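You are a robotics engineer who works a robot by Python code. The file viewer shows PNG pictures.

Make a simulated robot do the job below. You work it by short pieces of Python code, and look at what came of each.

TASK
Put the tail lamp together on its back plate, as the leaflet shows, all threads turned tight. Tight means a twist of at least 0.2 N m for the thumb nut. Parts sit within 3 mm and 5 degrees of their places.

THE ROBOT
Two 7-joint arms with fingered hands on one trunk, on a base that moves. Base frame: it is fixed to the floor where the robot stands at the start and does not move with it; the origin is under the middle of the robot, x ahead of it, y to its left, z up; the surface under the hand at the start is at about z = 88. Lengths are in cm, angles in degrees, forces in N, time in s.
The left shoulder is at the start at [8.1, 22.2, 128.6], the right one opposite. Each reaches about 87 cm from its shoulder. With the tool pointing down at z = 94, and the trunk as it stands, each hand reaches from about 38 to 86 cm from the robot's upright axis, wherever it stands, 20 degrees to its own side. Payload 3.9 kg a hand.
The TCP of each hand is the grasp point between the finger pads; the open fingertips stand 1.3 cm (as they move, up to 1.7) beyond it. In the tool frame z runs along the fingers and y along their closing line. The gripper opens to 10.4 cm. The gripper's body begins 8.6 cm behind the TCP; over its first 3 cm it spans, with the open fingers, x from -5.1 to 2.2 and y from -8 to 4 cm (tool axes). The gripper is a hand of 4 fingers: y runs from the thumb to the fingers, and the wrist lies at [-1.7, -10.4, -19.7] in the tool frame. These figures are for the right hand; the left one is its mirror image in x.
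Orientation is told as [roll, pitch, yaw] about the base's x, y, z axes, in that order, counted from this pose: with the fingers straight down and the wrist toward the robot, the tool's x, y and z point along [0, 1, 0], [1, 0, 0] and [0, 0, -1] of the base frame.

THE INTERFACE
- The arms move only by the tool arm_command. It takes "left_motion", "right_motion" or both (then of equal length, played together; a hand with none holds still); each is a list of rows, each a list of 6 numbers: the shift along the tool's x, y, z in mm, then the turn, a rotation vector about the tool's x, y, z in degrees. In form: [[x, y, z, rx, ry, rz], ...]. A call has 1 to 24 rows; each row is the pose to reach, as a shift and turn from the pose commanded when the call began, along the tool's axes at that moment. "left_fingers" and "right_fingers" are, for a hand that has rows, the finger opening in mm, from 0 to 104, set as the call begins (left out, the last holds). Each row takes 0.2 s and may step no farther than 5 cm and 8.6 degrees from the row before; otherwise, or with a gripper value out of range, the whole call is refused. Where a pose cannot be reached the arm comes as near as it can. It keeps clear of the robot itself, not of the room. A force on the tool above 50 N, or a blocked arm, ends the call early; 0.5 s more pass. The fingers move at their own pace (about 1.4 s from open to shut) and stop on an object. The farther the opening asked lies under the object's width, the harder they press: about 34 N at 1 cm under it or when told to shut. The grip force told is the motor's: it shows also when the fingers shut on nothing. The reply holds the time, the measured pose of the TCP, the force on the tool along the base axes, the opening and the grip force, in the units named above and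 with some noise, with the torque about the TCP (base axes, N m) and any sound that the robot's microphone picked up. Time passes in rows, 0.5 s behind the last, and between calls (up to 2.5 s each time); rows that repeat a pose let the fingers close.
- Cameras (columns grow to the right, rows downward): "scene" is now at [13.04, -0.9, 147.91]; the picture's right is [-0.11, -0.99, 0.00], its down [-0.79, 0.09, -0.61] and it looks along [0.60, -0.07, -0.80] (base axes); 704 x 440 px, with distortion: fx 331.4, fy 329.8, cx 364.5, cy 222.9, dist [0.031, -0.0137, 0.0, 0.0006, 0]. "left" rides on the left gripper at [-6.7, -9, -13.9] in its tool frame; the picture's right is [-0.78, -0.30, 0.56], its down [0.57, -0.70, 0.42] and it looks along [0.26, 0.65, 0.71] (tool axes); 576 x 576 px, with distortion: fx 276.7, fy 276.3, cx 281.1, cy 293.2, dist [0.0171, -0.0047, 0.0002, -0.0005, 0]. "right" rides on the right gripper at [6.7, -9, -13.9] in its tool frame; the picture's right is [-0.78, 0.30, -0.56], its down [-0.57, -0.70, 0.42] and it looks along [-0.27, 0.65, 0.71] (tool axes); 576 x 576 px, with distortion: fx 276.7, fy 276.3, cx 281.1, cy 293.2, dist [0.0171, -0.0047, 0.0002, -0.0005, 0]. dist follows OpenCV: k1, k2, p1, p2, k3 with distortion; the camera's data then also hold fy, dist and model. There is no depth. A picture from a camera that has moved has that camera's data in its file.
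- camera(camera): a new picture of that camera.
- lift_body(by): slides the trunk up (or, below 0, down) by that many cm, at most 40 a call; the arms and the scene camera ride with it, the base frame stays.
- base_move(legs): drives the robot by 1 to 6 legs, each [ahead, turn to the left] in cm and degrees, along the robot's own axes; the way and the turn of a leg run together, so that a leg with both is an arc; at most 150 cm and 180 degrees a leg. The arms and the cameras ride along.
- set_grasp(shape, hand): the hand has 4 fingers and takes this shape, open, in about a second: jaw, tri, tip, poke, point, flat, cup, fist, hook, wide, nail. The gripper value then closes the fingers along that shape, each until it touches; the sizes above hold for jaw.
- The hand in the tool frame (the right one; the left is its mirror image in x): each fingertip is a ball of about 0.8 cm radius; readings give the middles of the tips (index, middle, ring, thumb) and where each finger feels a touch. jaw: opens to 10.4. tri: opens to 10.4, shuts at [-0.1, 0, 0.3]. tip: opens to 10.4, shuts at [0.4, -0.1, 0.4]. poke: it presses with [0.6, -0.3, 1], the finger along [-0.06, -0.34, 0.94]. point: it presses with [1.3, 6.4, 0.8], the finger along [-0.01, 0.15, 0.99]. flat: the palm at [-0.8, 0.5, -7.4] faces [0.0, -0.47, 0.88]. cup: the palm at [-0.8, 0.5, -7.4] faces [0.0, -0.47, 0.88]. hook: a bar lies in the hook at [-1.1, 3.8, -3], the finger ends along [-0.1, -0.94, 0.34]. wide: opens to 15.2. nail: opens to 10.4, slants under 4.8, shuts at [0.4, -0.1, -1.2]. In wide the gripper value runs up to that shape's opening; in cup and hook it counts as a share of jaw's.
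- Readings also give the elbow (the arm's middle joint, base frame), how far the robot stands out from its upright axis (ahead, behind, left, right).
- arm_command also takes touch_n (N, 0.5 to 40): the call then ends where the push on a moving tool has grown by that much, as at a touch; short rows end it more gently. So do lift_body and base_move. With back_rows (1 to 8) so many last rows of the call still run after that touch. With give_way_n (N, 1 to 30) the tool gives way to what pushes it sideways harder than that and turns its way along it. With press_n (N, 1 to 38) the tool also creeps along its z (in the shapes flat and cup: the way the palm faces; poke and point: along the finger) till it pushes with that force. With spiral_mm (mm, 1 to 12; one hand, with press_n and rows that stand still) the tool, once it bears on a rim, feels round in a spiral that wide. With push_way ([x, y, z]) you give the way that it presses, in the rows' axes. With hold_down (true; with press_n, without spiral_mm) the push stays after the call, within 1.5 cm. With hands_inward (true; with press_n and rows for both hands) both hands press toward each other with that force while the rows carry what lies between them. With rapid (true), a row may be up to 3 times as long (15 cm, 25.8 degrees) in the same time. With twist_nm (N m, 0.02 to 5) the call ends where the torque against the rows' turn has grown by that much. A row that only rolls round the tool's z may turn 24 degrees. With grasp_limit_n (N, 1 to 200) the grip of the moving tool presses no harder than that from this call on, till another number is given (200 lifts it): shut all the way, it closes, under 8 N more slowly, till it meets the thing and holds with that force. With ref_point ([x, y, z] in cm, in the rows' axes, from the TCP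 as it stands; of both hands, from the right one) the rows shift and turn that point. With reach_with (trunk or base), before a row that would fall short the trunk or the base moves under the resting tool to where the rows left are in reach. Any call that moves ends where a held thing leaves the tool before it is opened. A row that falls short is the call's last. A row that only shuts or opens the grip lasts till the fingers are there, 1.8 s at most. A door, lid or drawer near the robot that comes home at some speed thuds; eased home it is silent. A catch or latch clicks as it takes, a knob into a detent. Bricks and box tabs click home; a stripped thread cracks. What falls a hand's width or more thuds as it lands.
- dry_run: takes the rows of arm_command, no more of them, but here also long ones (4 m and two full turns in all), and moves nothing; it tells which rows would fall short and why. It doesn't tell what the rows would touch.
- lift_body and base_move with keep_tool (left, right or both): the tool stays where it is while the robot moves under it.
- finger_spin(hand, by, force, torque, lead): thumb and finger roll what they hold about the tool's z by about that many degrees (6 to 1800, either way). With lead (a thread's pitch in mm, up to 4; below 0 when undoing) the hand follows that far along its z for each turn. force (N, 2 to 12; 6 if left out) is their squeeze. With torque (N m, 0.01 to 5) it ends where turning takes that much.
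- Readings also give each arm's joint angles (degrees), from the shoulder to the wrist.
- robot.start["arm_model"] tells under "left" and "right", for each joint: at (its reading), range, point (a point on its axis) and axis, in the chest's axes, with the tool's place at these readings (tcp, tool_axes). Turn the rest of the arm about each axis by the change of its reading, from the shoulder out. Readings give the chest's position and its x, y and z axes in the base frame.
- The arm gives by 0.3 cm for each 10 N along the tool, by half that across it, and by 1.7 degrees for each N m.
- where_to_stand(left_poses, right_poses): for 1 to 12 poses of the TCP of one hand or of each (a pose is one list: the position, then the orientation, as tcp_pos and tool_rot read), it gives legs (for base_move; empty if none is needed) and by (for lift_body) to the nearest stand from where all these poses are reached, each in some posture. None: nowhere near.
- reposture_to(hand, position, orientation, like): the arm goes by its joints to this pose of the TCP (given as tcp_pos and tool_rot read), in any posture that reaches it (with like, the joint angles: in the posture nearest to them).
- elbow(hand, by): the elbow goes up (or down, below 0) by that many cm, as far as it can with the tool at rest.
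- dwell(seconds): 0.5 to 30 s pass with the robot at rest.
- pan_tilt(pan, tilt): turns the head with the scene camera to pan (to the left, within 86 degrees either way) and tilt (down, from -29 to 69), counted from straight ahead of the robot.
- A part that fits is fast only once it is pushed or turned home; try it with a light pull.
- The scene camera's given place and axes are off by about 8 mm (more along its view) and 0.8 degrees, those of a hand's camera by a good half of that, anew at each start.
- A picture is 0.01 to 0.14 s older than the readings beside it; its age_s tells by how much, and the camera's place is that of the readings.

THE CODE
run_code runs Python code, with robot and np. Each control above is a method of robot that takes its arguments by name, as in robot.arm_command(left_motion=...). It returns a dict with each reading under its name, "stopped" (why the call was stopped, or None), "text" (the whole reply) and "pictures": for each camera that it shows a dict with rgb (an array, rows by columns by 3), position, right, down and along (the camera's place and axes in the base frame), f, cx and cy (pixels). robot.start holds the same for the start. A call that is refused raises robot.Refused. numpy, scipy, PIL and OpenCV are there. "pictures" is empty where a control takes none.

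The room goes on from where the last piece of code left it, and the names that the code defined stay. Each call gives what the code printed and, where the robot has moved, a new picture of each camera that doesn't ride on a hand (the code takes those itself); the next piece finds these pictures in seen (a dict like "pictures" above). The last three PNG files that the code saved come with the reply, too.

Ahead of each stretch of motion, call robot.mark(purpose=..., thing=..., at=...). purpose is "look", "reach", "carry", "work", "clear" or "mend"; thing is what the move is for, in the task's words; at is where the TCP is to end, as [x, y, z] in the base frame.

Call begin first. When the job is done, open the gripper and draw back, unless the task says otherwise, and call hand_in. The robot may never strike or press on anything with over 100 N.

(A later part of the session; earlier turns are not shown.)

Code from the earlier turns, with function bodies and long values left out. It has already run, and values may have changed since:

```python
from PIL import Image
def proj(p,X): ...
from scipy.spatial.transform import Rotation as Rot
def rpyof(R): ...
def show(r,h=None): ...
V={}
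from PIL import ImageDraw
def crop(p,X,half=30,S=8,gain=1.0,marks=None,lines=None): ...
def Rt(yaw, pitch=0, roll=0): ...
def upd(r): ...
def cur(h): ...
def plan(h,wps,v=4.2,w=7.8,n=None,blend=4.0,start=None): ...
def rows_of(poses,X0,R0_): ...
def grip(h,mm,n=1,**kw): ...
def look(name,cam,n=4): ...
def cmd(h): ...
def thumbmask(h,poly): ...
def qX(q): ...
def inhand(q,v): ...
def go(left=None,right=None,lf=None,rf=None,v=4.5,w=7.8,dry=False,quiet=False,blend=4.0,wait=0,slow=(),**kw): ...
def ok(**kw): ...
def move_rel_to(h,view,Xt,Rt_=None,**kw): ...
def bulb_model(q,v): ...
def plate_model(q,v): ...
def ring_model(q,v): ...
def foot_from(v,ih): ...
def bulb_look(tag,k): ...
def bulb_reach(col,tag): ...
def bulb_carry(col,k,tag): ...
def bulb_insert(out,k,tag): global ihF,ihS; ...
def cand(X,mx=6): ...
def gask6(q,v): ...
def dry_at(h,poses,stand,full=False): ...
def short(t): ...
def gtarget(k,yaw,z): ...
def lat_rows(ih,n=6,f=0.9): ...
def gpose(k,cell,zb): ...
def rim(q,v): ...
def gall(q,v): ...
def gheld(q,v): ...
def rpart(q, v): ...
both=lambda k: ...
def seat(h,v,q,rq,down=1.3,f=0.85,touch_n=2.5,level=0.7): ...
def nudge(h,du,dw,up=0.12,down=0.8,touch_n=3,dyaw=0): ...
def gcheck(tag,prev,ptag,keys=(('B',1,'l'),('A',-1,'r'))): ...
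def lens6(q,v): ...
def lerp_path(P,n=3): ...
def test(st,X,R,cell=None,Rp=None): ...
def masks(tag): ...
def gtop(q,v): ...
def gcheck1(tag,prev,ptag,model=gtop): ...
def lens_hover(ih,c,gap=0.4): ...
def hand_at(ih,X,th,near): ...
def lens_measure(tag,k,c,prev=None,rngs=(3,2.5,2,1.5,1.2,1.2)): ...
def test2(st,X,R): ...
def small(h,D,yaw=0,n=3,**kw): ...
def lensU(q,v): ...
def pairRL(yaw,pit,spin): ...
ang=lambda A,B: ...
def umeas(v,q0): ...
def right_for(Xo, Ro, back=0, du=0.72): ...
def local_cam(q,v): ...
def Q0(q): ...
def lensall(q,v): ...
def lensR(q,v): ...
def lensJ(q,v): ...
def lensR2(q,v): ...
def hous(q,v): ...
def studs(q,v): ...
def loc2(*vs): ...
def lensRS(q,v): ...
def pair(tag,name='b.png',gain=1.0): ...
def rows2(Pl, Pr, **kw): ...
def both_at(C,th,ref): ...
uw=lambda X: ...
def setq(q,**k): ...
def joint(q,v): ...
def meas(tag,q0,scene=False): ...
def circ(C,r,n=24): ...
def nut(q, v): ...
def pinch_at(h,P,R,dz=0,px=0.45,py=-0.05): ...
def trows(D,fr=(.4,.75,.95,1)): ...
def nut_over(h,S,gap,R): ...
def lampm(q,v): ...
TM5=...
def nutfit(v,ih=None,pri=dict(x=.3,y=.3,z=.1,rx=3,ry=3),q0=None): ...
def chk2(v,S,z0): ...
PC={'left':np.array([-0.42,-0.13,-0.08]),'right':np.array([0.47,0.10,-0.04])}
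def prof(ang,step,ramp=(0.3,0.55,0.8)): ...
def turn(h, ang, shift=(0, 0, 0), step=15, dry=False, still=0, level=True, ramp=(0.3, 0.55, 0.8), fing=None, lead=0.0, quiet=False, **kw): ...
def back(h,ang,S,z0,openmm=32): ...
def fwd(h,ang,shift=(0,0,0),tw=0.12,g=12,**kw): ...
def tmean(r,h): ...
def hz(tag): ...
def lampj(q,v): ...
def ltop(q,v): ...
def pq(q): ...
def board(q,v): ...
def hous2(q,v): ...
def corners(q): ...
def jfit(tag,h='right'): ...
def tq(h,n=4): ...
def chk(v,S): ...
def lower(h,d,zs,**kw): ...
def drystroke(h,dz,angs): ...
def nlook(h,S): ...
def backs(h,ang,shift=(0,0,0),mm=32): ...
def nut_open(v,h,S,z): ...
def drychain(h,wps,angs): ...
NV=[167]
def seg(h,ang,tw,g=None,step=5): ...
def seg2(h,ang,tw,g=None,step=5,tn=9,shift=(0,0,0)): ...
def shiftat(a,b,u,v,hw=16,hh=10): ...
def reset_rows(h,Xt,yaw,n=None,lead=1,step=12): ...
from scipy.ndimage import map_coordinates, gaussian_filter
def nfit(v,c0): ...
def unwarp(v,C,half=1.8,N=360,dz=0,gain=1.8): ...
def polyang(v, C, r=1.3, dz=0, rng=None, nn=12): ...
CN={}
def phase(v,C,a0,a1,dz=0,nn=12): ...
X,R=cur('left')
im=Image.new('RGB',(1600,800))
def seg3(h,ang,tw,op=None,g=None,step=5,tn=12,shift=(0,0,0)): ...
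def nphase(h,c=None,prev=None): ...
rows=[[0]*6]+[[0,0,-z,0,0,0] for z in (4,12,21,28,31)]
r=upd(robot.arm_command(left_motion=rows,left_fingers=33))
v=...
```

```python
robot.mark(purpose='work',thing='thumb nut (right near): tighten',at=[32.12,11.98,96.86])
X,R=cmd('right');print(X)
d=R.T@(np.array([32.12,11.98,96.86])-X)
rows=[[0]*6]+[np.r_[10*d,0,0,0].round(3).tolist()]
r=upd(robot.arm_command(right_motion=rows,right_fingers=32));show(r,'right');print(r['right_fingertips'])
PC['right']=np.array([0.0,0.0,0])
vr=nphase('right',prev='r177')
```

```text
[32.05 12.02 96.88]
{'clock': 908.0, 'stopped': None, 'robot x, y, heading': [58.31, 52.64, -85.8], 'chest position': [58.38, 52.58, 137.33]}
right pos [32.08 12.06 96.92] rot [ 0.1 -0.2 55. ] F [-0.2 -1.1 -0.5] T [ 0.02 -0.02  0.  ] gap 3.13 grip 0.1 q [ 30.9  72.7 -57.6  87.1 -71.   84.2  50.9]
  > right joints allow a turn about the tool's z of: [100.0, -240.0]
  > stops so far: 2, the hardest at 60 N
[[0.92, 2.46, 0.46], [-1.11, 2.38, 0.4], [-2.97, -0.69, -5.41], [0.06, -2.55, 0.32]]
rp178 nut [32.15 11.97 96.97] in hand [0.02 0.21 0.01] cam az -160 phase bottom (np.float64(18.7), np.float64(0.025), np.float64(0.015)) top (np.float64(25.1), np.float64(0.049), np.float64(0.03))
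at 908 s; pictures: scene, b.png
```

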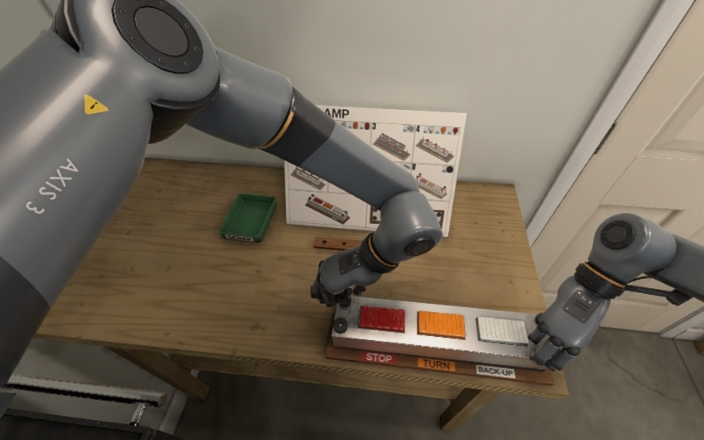

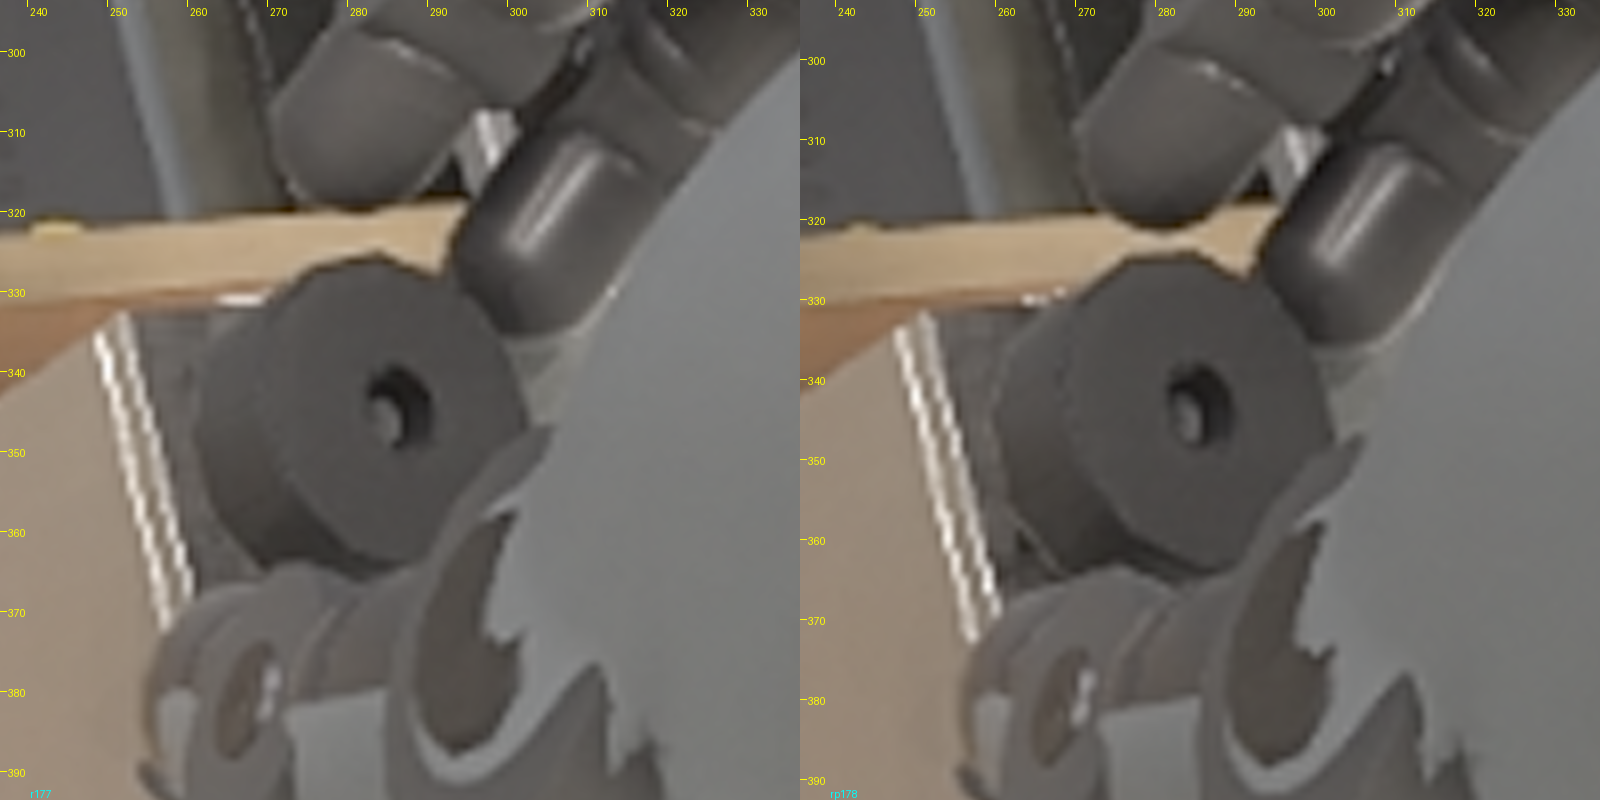

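```python
PC['right']=np.array([0.02,-0.02,0])
r=seg3('right',24,0.42,op=9,g=26,step=5,shift=(-0.05,0,0.03))
vr=nphase('right',prev=vr)
```

```text
None | pos [32.02 12.04 96.8 ] yaw 31.4 F(tool) [ 1.2 -2.3  0. ] T [0.01, 0.0, 0.26] grip 26.3 gap 1.67 tips [[0.84, 1.47, 0.25], [-1.1, 1.47, 0.25], [-2.95, -0.44, -6.37], [-0.58, -1.74, 0.14]] touch [[0.57, 1.08, 0.3], [-0.91, 0.99, 0.16], None, [-0.49, -1.21, 0.24]] ["right joints allow a turn about the tool's z of: [80.0, -270.0]"]
rp179 nut [32.25 11.86 97.  ] in hand [-0.08  0.34  0.03] cam az 176 phase bottom (np.float64(14.6), np.float64(0.044), np.float64(0.029)) top (np.float64(29.7), np.float64(0.021), np.float64(0.023))
at 910 s; pictures: scene, b.png
```

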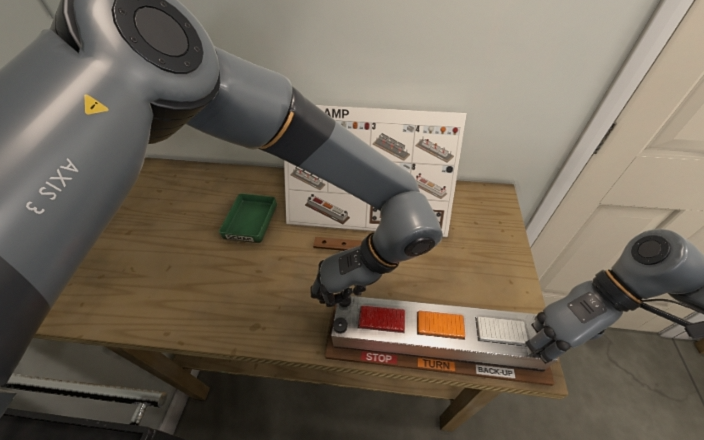

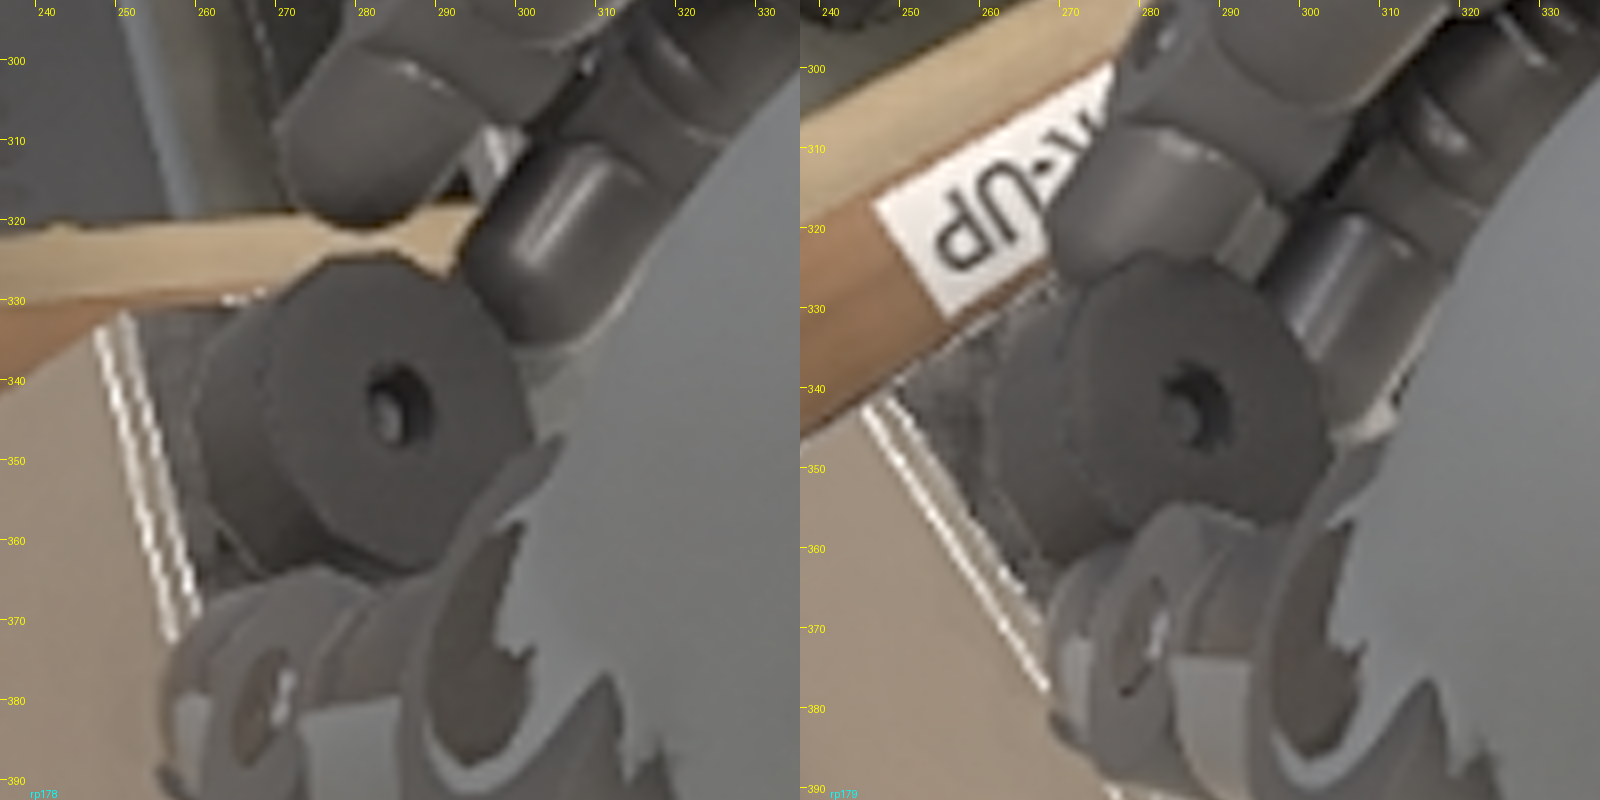

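```python
def uw2(v,C,half=1.7,N=560,dz=0,lo=25,hi=95,lines=None):
    g=np.linspace(-half,half,N);xx,yy=np.meshgrid(g,-g);P=np.c_[xx.ravel()+C[0],yy.ravel()+C[1],np.full(N*N,C[2]+dz)]
    uv=proj(V[v],P);I=np.asarray(V[v]['rgb'],float).mean(2)
    o=map_coordinates(I,[uv[:,1],uv[:,0]],order=3).reshape(N,N)
    im=Image.fromarray((255*np.clip((o-lo)/(hi-lo),0,1)).astype(np.uint8)).convert('RGB');d=ImageDraw.Draw(im)
    s=N/2/half
    for a in range(0,360,10):
        c,s_=np.cos(np.radians(a)),np.sin(np.radians(a));r0=1.5 if a%30 else 1.42
        d.line([N/2+s*r0*c,N/2-s*r0*s_,N/2+s*1.6*c,N/2-s*1.6*s_],fill=(255,0,0) if a%30==0 else (0,160,255))
        if a%30==0: d.text((N/2+s*1.63*c-8,N/2-s*1.63*s_-5),str(a),fill=(255,0,0))
    d.text((4,4),v,fill=(0,255,0));return im
def avgpic(v,h,n=6):
    P=[np.asarray(V[v]['rgb'],float)]
    for i in range(n):
        look('tmp',h);P.append(np.asarray(V['tmp']['rgb'],float))
    V[v]['rgb']=np.mean(P,0)
avgpic('rp179','right')
im=Image.new('RGB',(1680,560))
for i,v in enumerate(['r177','rp178','rp179']): im.paste(uw2(v,CN[v],lo=15,hi=70),(560*i,0))
im.save('b.png')
```

```text
at 910 s; pictures: b.png
```

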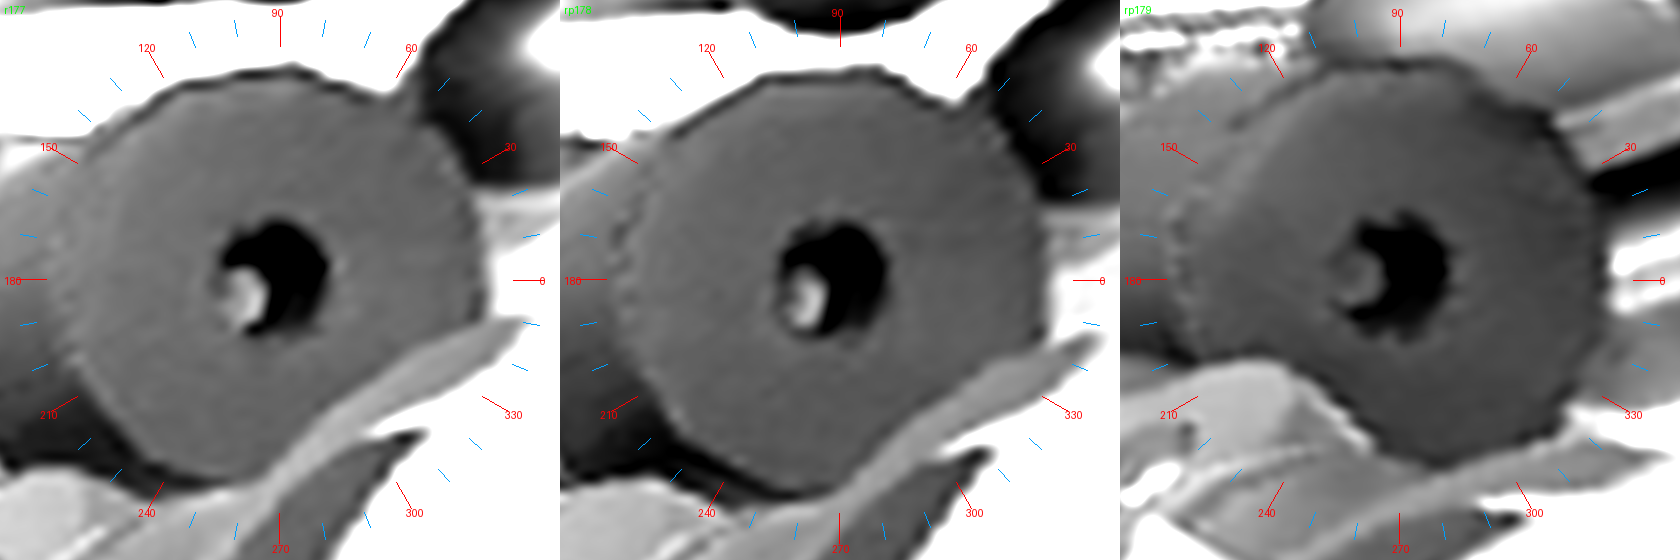

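```python
X,R=cmd('right');print(X,rpyof(R))
print(ok(right=[(np.array([32.1,12.0,101.5]),Rt(31)),(np.array([14,22,112.]),Rt(10))]))
```

```text
[32.16 11.93 96.82] [-0.   -0.02 30.92]
8 rows: every row is in reach
right fingertips at the last pose, as now bent (base frame): [[15.3, 23.1, 111.7], [15.7, 21.2, 111.8], [14.0, 19.0, 118.4], [12.4, 21.1, 111.8]]
True
at 910 s; pictures: scene
```

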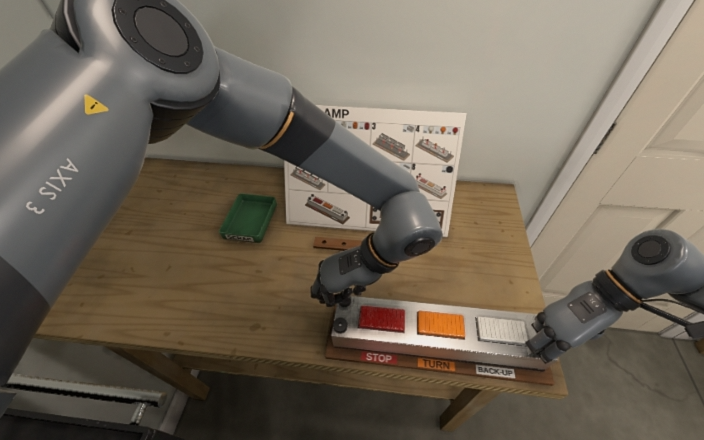

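```python
Xl,Rl=cmd('left');Xr,Rr=cmd('right')
def row_to(X,R,Xt,yaw):
    return np.r_[10*R.T@(np.array(Xt,float)-X),np.degrees(Rot.from_matrix(R.T@Rt(yaw)).as_rotvec())].round(3).tolist()
for yw in (0,-30,-60,-90,-120,-150):
    L=[row_to(Xl,Rl,[69.1,14.8,101],-20),row_to(Xl,Rl,[50,13,103],(yw-20)/2),row_to(Xl,Rl,[32.1,12,101],yw),row_to(Xl,Rl,[32.1,12,96.9],yw),row_to(Xl,Rl,[32.4,6.8,96.9],yw)]
    Rr_=[row_to(Xr,Rr,[14,24,112],10)]*5
    d=robot.dry_run(left_motion=L,right_motion=Rr_);print(yw,d['text'].split('\n')[0][:500])
```

```text
0 left hand would fall short: row 3, 4, 5 (row 3: the arm would meet the robot's body; short by 13.3 cm and 7.0 degrees; no clear posture reaches the last pose from here; with reach_with the robot looks for a place from which the rows are in reach)
-30 left hand would fall short: row 3, 4, 5 (row 3: the arm would meet the robot's body; short by 11.1 cm and 3.0 degrees; no clear posture reaches the last pose from here; with reach_with the robot looks for a place from which the rows are in reach)
-60 left hand would fall short: row 3, 4, 5 (row 3: the arm would meet the robot's body; short by 7.8 cm and 9.0 degrees; no clear posture reaches the last pose from here; it does with the tool turned by [-15.0, 26.0, 0.0] degrees about the base axes; with reach_with the robot looks for a place from which the rows are in reach)
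-90 left hand would fall short: row 3, 4, 5 (row 3: the arm would meet the robot's body; short by 0.9 cm and 2.0 degrees; the last pose is in reach with the trunk moved by -5.0 cm; with reach_with the robot looks for a place from which the rows are in reach)
-120 every row is in reach
-150 every row is in reach
at 910 s; pictures: scene
```

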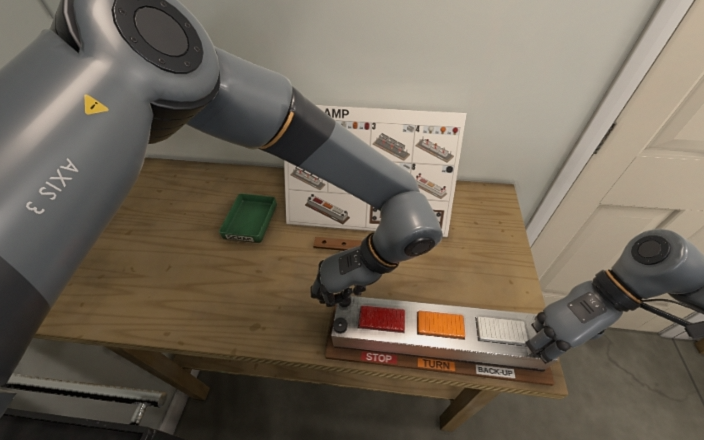

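```python
for P in ([32.1,12,96.9],[32.4,6.8,96.9]):
  for y0 in (-105,-115):
    L=[row_to(Xl,Rl,[69.1,14.8,101],-20),row_to(Xl,Rl,[50,13,103],-65),row_to(Xl,Rl,[P[0],P[1],101],y0)]+[row_to(Xl,Rl,P,y) for y in (y0,-130,-145,-160)]
    a=[np.r_[10*Rl.T@(np.array(P)-Xl),0,0,17.0-y].tolist() for y in (-175,-190,-205,-220)]
    Rr_=[row_to(Xr,Rr,[14,24,112],10)]*(len(L)+4)
    d=robot.dry_run(left_motion=L+a,right_motion=Rr_);print(P,y0,d['text'].split('\n')[0][:300])
robot.mark(purpose='clear',thing='thumb nut (right near)',at=[14,24,112])
X,R=cmd('right')
pl=plan('right',[(np.array([32.1,12.0,102.0]),Rt(31)),(np.array([14,24,112.]),Rt(10))],3.5,7.8,blend=2.0,start=(X,R))
rows=[[0]*6]+rows_of(pl,X,R)
print(np.array(rows).round(1))
r=upd(robot.arm_command(right_motion=rows,right_fingers=33));show(r)
```

```text
[32.1, 12, 96.9] -105 left hand would fall short: row 8, 9, 10, 11 (row 8: joint 7 at its end (1 is at the shoulder); short by 0.0 cm and 14.0 degrees; the last pose is in reach with the trunk moved by -15.0 cm; with reach_with the robot looks for a place from which the rows are in reach)
[32.1, 12, 96.9] -115 left hand would fall short: row 8, 9, 10, 11 (row 8: joint 7 at its end (1 is at the shoulder); short by 0.0 cm and 14.0 degrees; the last pose is in reach with the trunk moved by -15.0 cm; with reach_with the robot looks for a place from which the rows are in reach)
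[32.4, 6.8, 96.9] -105 left hand would fall short: row 7, 8, 9, 10, 11 (row 7: joint 7 at its end (1 is at the shoulder); short by 0.0 cm and 6.0 degrees; the last pose is in reach with the trunk moved by -20.0 cm; with reach_with the robot looks for a place from which the rows are in reach)
[32.4, 6.8, 96.9] -115 left hand would fall short: row 7, 8, 9, 10, 11 (row 7: joint 7 at its end (1 is at the shoulder); short by 0.0 cm and 6.0 degrees; the last pose is in reach with the trunk moved by -20.0 cm; with reach_with the robot looks for a place from which the rows are in reach)
[[   0.     0.     0.     0.     0.     0. ]
 [   0.3   -0.   -14.     0.     0.    -0. ]
 [   2.    -0.7  -41.8    0.     0.     0.1]
 [  24.9  -11.5  -64.     0.     0.     2.5]
 [  53.5  -25.2  -78.6    0.     0.     5.6]
 [  82.2  -38.9  -93.2    0.     0.     8.6]
 [ 110.9  -52.6 -107.9    0.     0.    11.7]
 [ 139.5  -66.3 -122.5    0.    -0.    14.8]
 [ 168.2  -80.  -137.2    0.    -0.    17.8]
 [ 187.3  -89.1 -146.9    0.    -0.    19.9]
 [ 196.9  -93.6 -151.8    0.    -0.    20.9]]
{'clock': 914.3, 'stopped': None, 'robot x, y, heading': [58.31, 52.64, -85.8], 'chest position': [58.33, 52.62, 137.41]}
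left pos [69.48  9.24 99.99] rot [ 0.3  0.2 17.1] F [-0.7  0.  -0.2] T [ 0.01  0.   -0.02] gap 3.06 grip 0.0 q [ 103.1   21.5 -125.4   83.7  -69.8   78.9   -9.4]
right pos [ 13.91  23.98 111.83] rot [-0.2  0.  10.2] F [-0.1  0.3 -0.2] T [ 0.   -0.04 -0.02] gap 3.1 grip 0.1 q [  6.9 136.1 -69.  110.9 -10.   66.   26.3]
  > right joints allow a turn about the tool's z of: [50.0, -180.0]
  > stops so far: 2, the hardest at 60 N
at 914 s; pictures: scene
```

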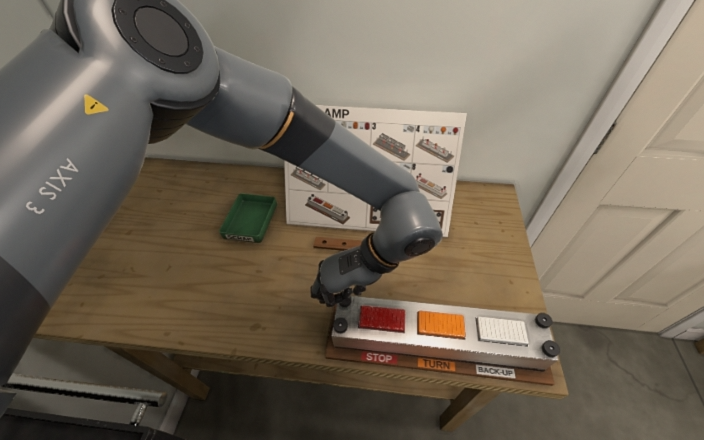

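```python
PC['left']=np.array([-0.4,-0.22,-0.05])
NLN=np.array([69.07,14.39,97.0]);yaw=20
T=NLN-Rt(yaw)@PC['left'];T[2]=99.9
robot.mark(purpose='reach',thing='thumb nut (left near)',at=[float(T[0]),float(T[1]),96.9])
r=upd(robot.set_grasp(shape='tip',hand='left'))
r=go(left=[(T,Rt(yaw))],lf=34,v=1.6)
print(r['left_fingertips'])
vl=nphase('left',c=(-.4,-.2,2.9))
im=Image.new('RGB',(1600,800));im.paste(Image.fromarray(np.asarray(V[vl]['rgb'],np.uint8)).resize((800,800)),(0,0));im.paste(crop(V[vl],CN[vl],50,8,1.6,marks=[CN[vl]+[1.3*np.cos(a),1.3*np.sin(a),0] for a in np.linspace(0,6.28,24)]),(800,0));im.save('b.png')
```

```text
{'clock': 916.9, 'stopped': None, 'robot x, y, heading': [58.31, 52.64, -85.8], 'chest position': [58.31, 52.6, 137.41]}
left pos [68.94 14.97 99.87] rot [-0.1  0.1 19.7] F [-1.   0.3  0.6] T [-0.02 -0.04  0.02] gap 2.97 grip 0.0 q [ 104.2   22.1 -124.7   93.8  -69.7   76.7    1.6]
  > left joints allow a turn about the tool's z of: [130.0, -320.0]
  > stops so far: 2, the hardest at 60 N
6 rows; off by {'left': array([-0.2 ,  0.13, -0.03])} elbows [81.36, 16.76, 145.07] [14.29, 42.01, 156.37]
[[-0.76, 1.74, 0.27], [1.13, -0.42, -4.73], [3.03, -0.66, -5.46], [0.0, -2.06, 0.25]]
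lp180 nut [69.17 14.34 96.91] in hand [-0.55  0.07  2.97] cam az -124 phase bottom (np.float64(13.8), np.float64(0.02), np.float64(0.006)) top (np.float64(11.2), np.float64(0.017), np.float64(0.012))
at 917 s; pictures: scene, b.png
```

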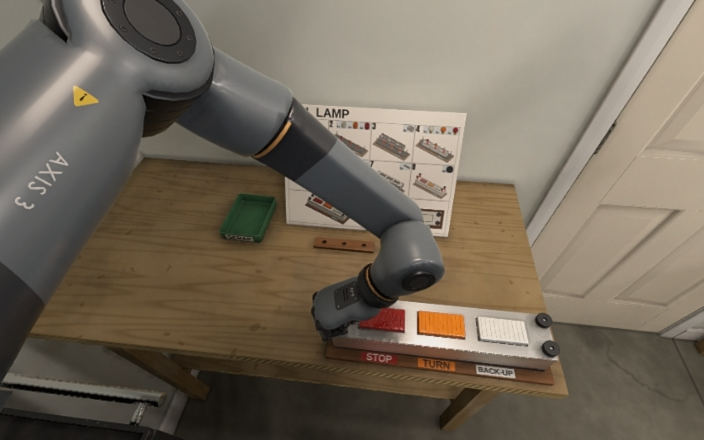

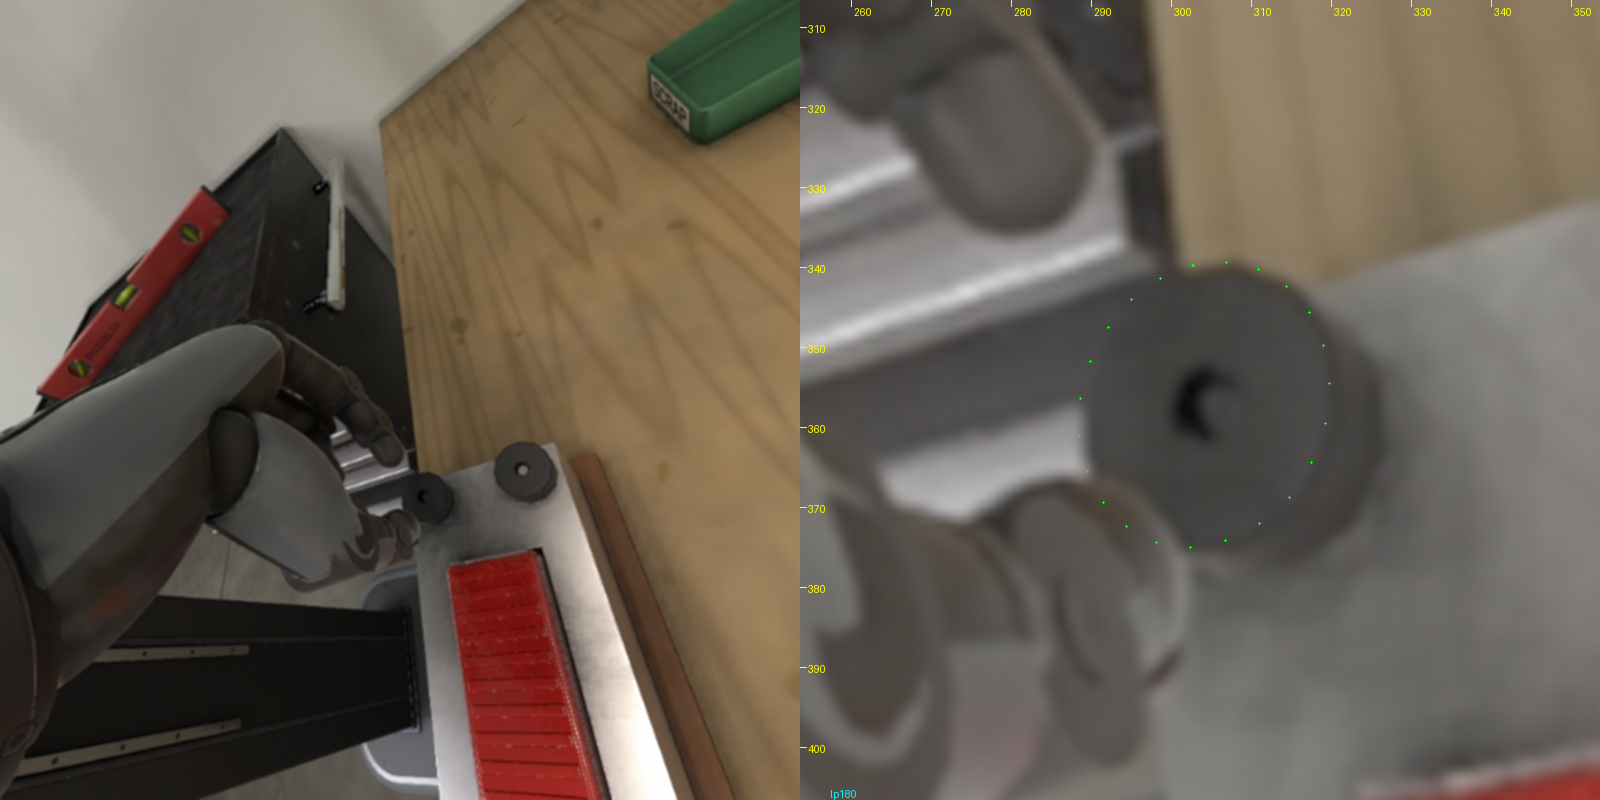

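```python
r=robot.camera(camera='left');print(r.keys());print(r['text'][:900])
```

```text
dict_keys(['stopped', 'text', 'taken', 'pictures'])
taken
at 917 s; pictures: none, as the robot has not moved
```

```python
X,R=cmd('left');print(X)
D=R.T@(np.array([69.15,14.79,96.88])-X)
r=upd(robot.arm_command(left_motion=trows(D,fr=(.15,.4,.65,.85,.96,1)),left_fingers=37,touch_n=4));show(r,'left');print(r['left_fingertips'])
vl0=vl;vl=nphase('left',c=(-.4,-.2,-.1));avgpic(vl,'left',3)
im=Image.new('RGB',(1360,800));im.paste(crop(V[vl],CN[vl],50,8,1.6,marks=[CN[vl]+[1.3*np.cos(a),1.3*np.sin(a),0] for a in np.linspace(0,6.28,24)]),(0,0));im.paste(uw2(vl,CN[vl],lo=15,hi=70),(800,0));im.save('b.png')
```

```text
[69.14 14.85 99.9 ]
{'clock': 919.0, 'stopped': None, 'robot x, y, heading': [58.31, 52.64, -85.8], 'chest position': [58.33, 52.61, 137.41]}
left pos [69.26 14.89 96.93] rot [-0.1  0.1 19.8] F [ 0.3 -0.1  0. ] T [0.   0.01 0.01] gap 3.83 grip 0.1 q [ 100.5   19.5 -126.1   90.   -71.2   75.     1.5]
  > left_touch: [-, -, -, [0.19, -3.33, 0.71]]
  > left joints allow a turn about the tool's z of: [120.0, -320.0]
  > stops so far: 2, the hardest at 60 N
[[-0.89, 2.53, 0.48], [1.04, -0.43, -4.61], [3.02, -0.76, -5.39], [-0.01, -2.77, 0.19]]
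lp181 nut [69.08 14.4  96.96] in hand [-0.28 -0.1  -0.03] cam az -122 phase bottom (np.float64(13.9), np.float64(0.015), np.float64(0.011)) top (np.float64(10.5), np.float64(0.01), np.float64(0.004))
at 919 s; pictures: scene, b.png
```

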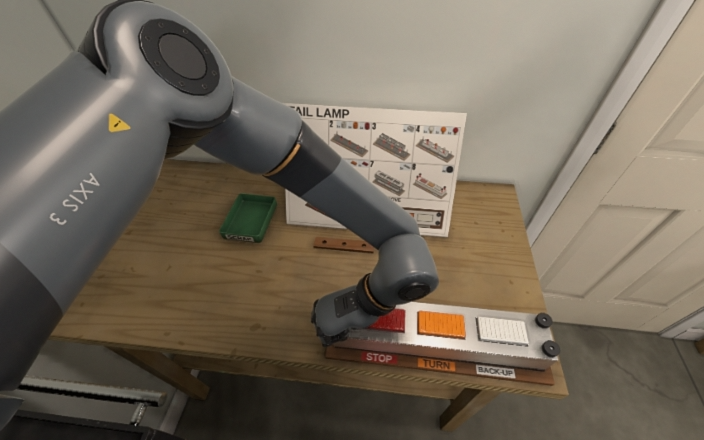

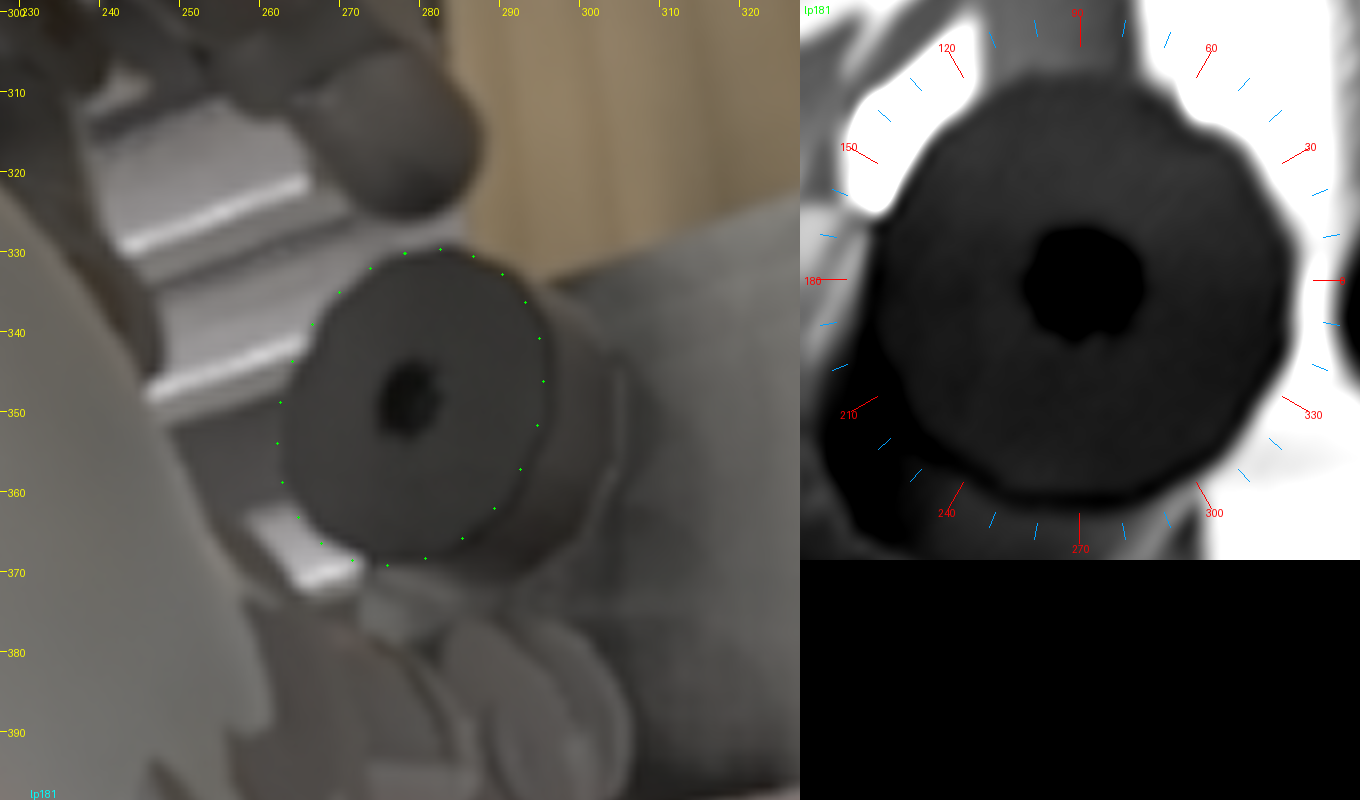

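```python
robot.mark(purpose='work',thing='thumb nut (left near): tighten',at=[69.15,14.79,96.88])
PC['left']=np.array([-0.33,-0.12,0])
r=seg3('left',40,0.44,op=14,g=25,step=5,shift=(0.04,0,0))
def rep(h,prev):
    v=nphase(h,c=(PC[h][0],PC[h][1],-.05));avgpic(v,h,3)
    im=Image.new('RGB',(1680,560));im.paste(crop(V[v],CN[v],40,7,1.6),(0,0));im.paste(uw2(prev,CN[prev],lo=15,hi=80),(560,0));im.paste(uw2(v,CN[v],lo=15,hi=80),(1120,0));im.save('b.png');return v
vl=rep('left',vl)
```

```text
None | pos [69.22 14.69 96.95] yaw -19.7 F(tool) [-1.7 -0.4 -0.3] T [0.01, -0.04, 0.24] grip 21.9 gap 2.05 tips [[-0.82, 1.67, 0.37], [1.06, -0.11, -5.62], [3.0, -0.44, -6.41], [-0.01, -1.79, 0.21]] touch [[-0.74, 1.24, 0.45], None, None, [-0.13, -1.34, 0.26]] ["left joints allow a turn about the tool's z of: [80.0, -360.0]"]
lp182 nut [69.16 14.44 96.97] in hand [-0.26 -0.05 -0.05] cam az -162 phase bottom (np.float64(13.6), np.float64(0.026), np.float64(0.014)) top (np.float64(11.2), np.float64(0.046), np.float64(0.014))
at 924 s; pictures: scene, b.png
```

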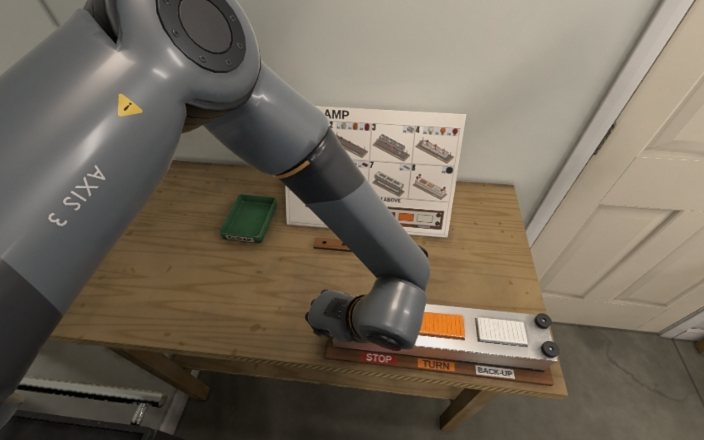

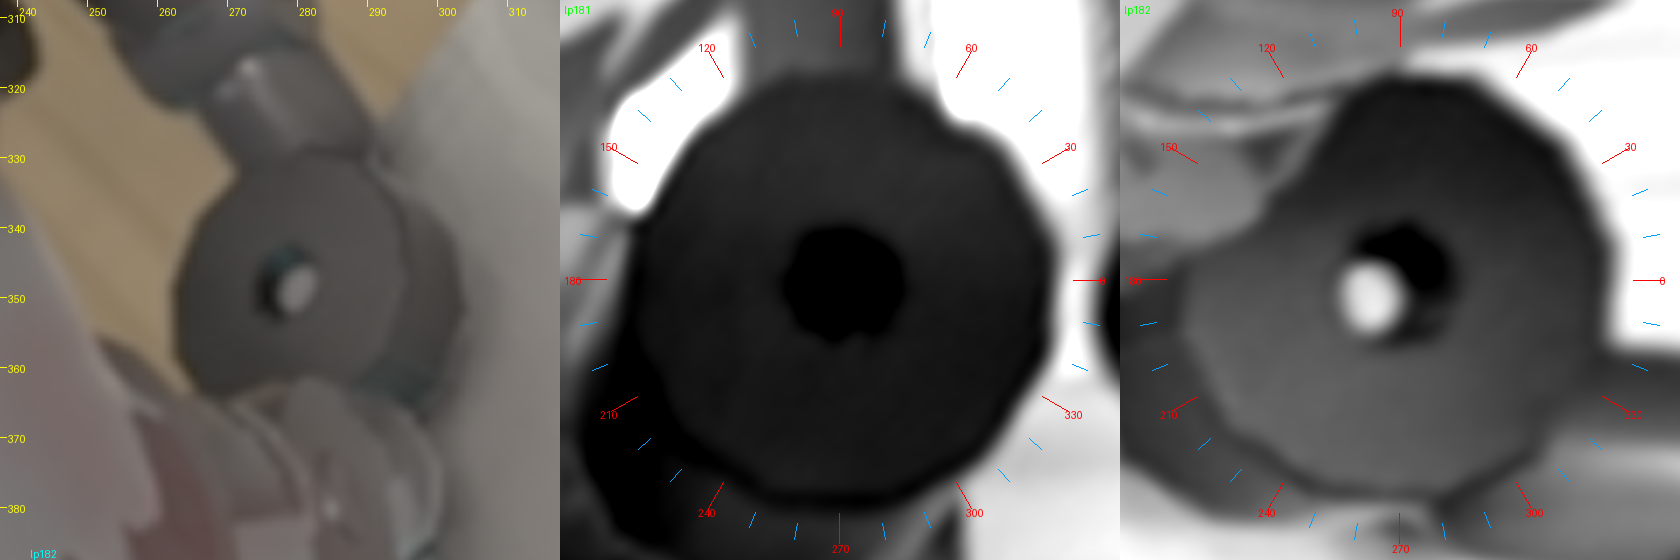

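```python
r=seg3('left',15,0.22,step=4)
vl=rep('left',vl)
```

```text
None | pos [69.34 14.62 97.05] yaw -34.5 F(tool) [ 1.2  0.  -1.3] T [0.01, -0.06, 0.39] grip 25.1 gap 2.15 tips [[-0.76, 1.71, 0.46], [1.06, -0.11, -5.62], [3.0, -0.44, -6.41], [-0.25, -1.76, 0.22]] touch [[-0.8, 1.33, 0.35], None, None, [-0.17, -1.24, 0.19]] ["left joints allow a turn about the tool's z of: [70.0, -360.0]"]
lp183 nut [69.3  14.32 96.95] in hand [-0.36  0.02 -0.04] cam az -178 phase bottom (np.float64(6.1), np.float64(0.016), np.float64(0.019)) top (np.float64(0.3), np.float64(0.046), np.float64(0.012))
at 925 s; pictures: scene, b.png
```

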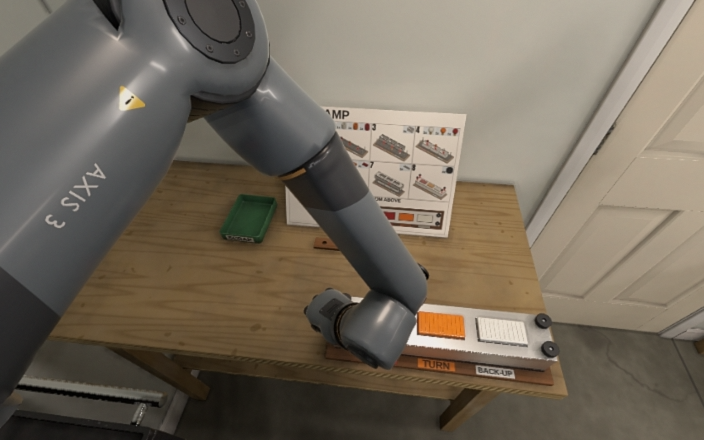

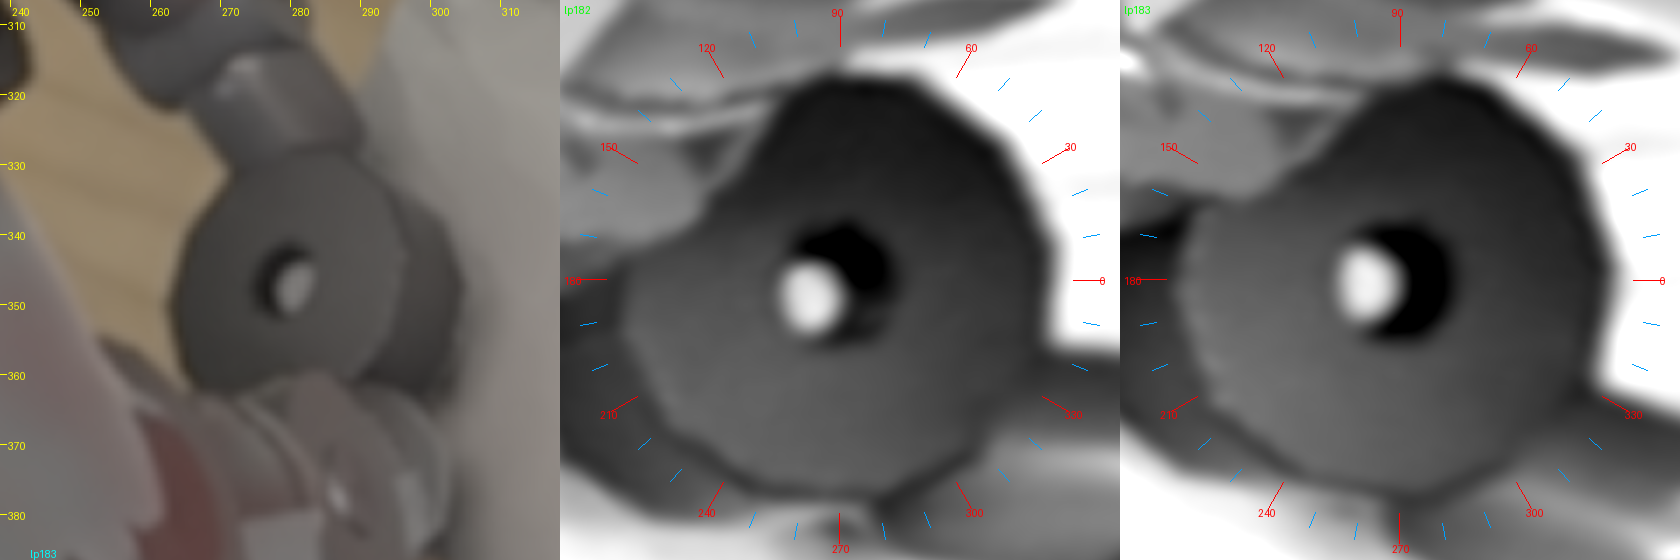

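```python
r=seg3('left',17,0.1,step=4)
vl=rep('left',vl)
```

```text
None | pos [69.52 14.76 96.9 ] yaw -51.4 F(tool) [ 0.6  0.9 -0.9] T [-0.04, -0.01, 0.49] grip 24.7 gap 2.14 tips [[-0.76, 1.71, 0.46], [1.06, -0.11, -5.62], [3.0, -0.44, -6.41], [-0.1, -1.78, 0.21]] touch [[-0.9, 1.3, 0.43], None, None, [-0.05, -1.23, 0.22]] ["left joints allow a turn about the tool's z of: [50.0, -360.0]"]
lp184 nut [69.11 14.43 97.02] in hand [-0.33  0.   -0.06] cam az 166 phase bottom (np.float64(20.2), np.float64(0.017), np.float64(0.02)) top (np.float64(15.4), np.float64(0.036), np.float64(0.008))
at 927 s; pictures: scene, b.png
```

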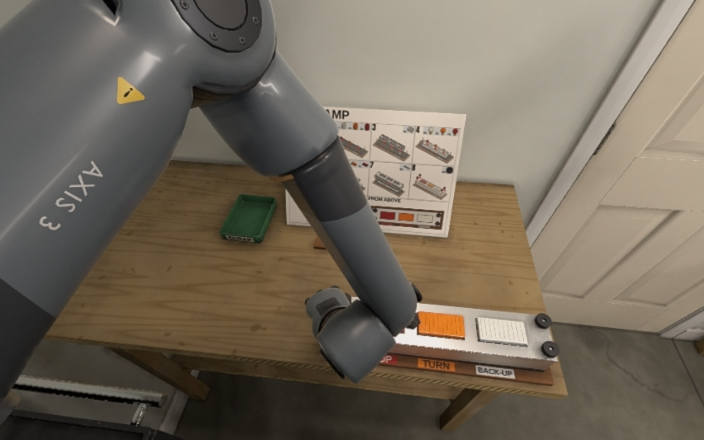

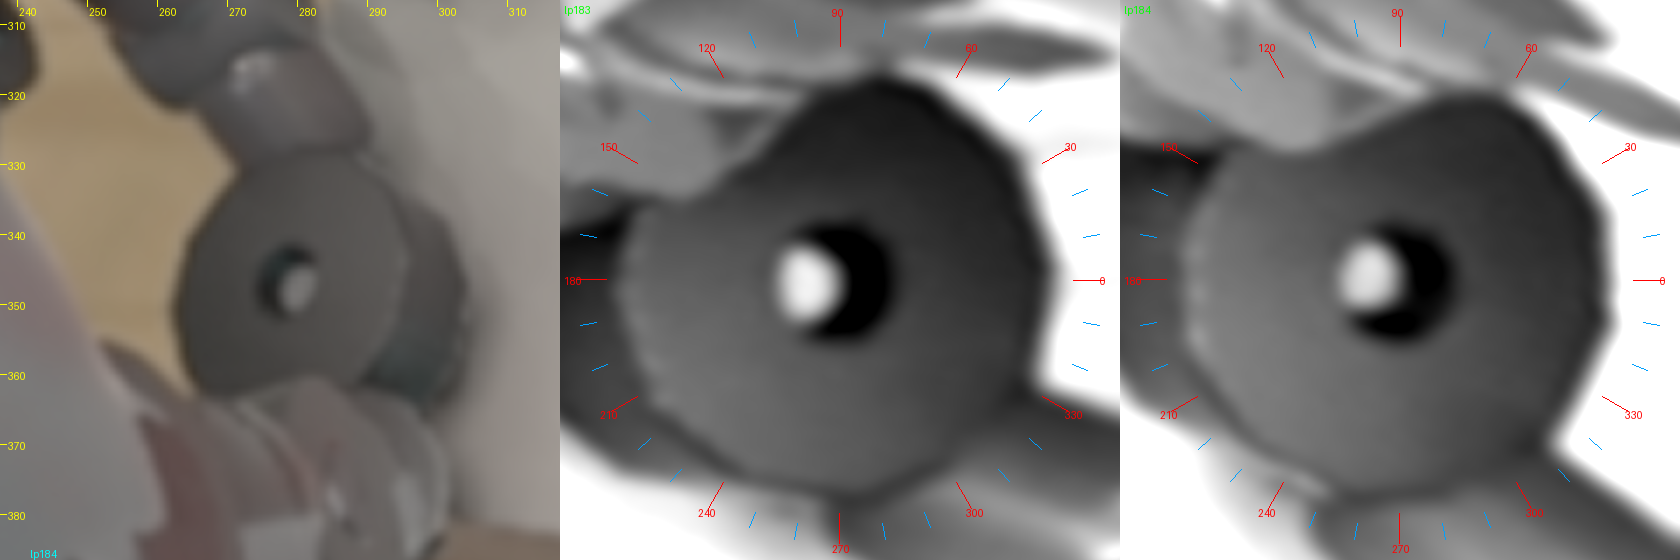

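```python
PC['left']=np.array([-0.35,-0.1,0])
NRN=np.array([32.05,12.0,97.0]);yaw=-103
T=NRN-Rt(yaw)@PC['left'];T[2]=99.9
X,R=cmd('left');y0=rpyof(R)[2]
W=[(np.array([X[0],X[1],102.0]),Rt(y0)),(np.array([50,13.3,104.]),Rt(-85)),(np.array([T[0],T[1],102.5]),Rt(yaw)),(T,Rt(yaw))]
pl=plan('left',W,3.6,7.5,blend=2.0,start=(X,R))
rows=[[0]*6]+rows_of(pl,X,R);print(len(rows));print(np.array([p[0] for p in pl]).round(1).T)
d=robot.dry_run(left_motion=rows);print(d['text'][:300])
```

```text
15
[[ 69.5  69.3  66.1  62.5  59.   55.4  51.8  48.3  44.7  41.1  37.6  34.   32.4  32.4]
 [ 14.6  14.6  14.4  14.1  13.9  13.7  13.4  13.2  12.9  12.6  12.3  12.   11.8  11.8]
 [ 98.3 101.1 102.3 102.7 103.1 103.4 103.8 103.9 103.5 103.2 102.9 102.6 101.1  99.9]]
every row is in reach
left fingertips at the last pose, as now bent (base frame): [[31.2, 10.4, 99.5], [33.5, 11.8, 105.6], [35.4, 11.6, 106.3], [32.7, 13.6, 99.7]]
at 927 s; pictures: scene
```

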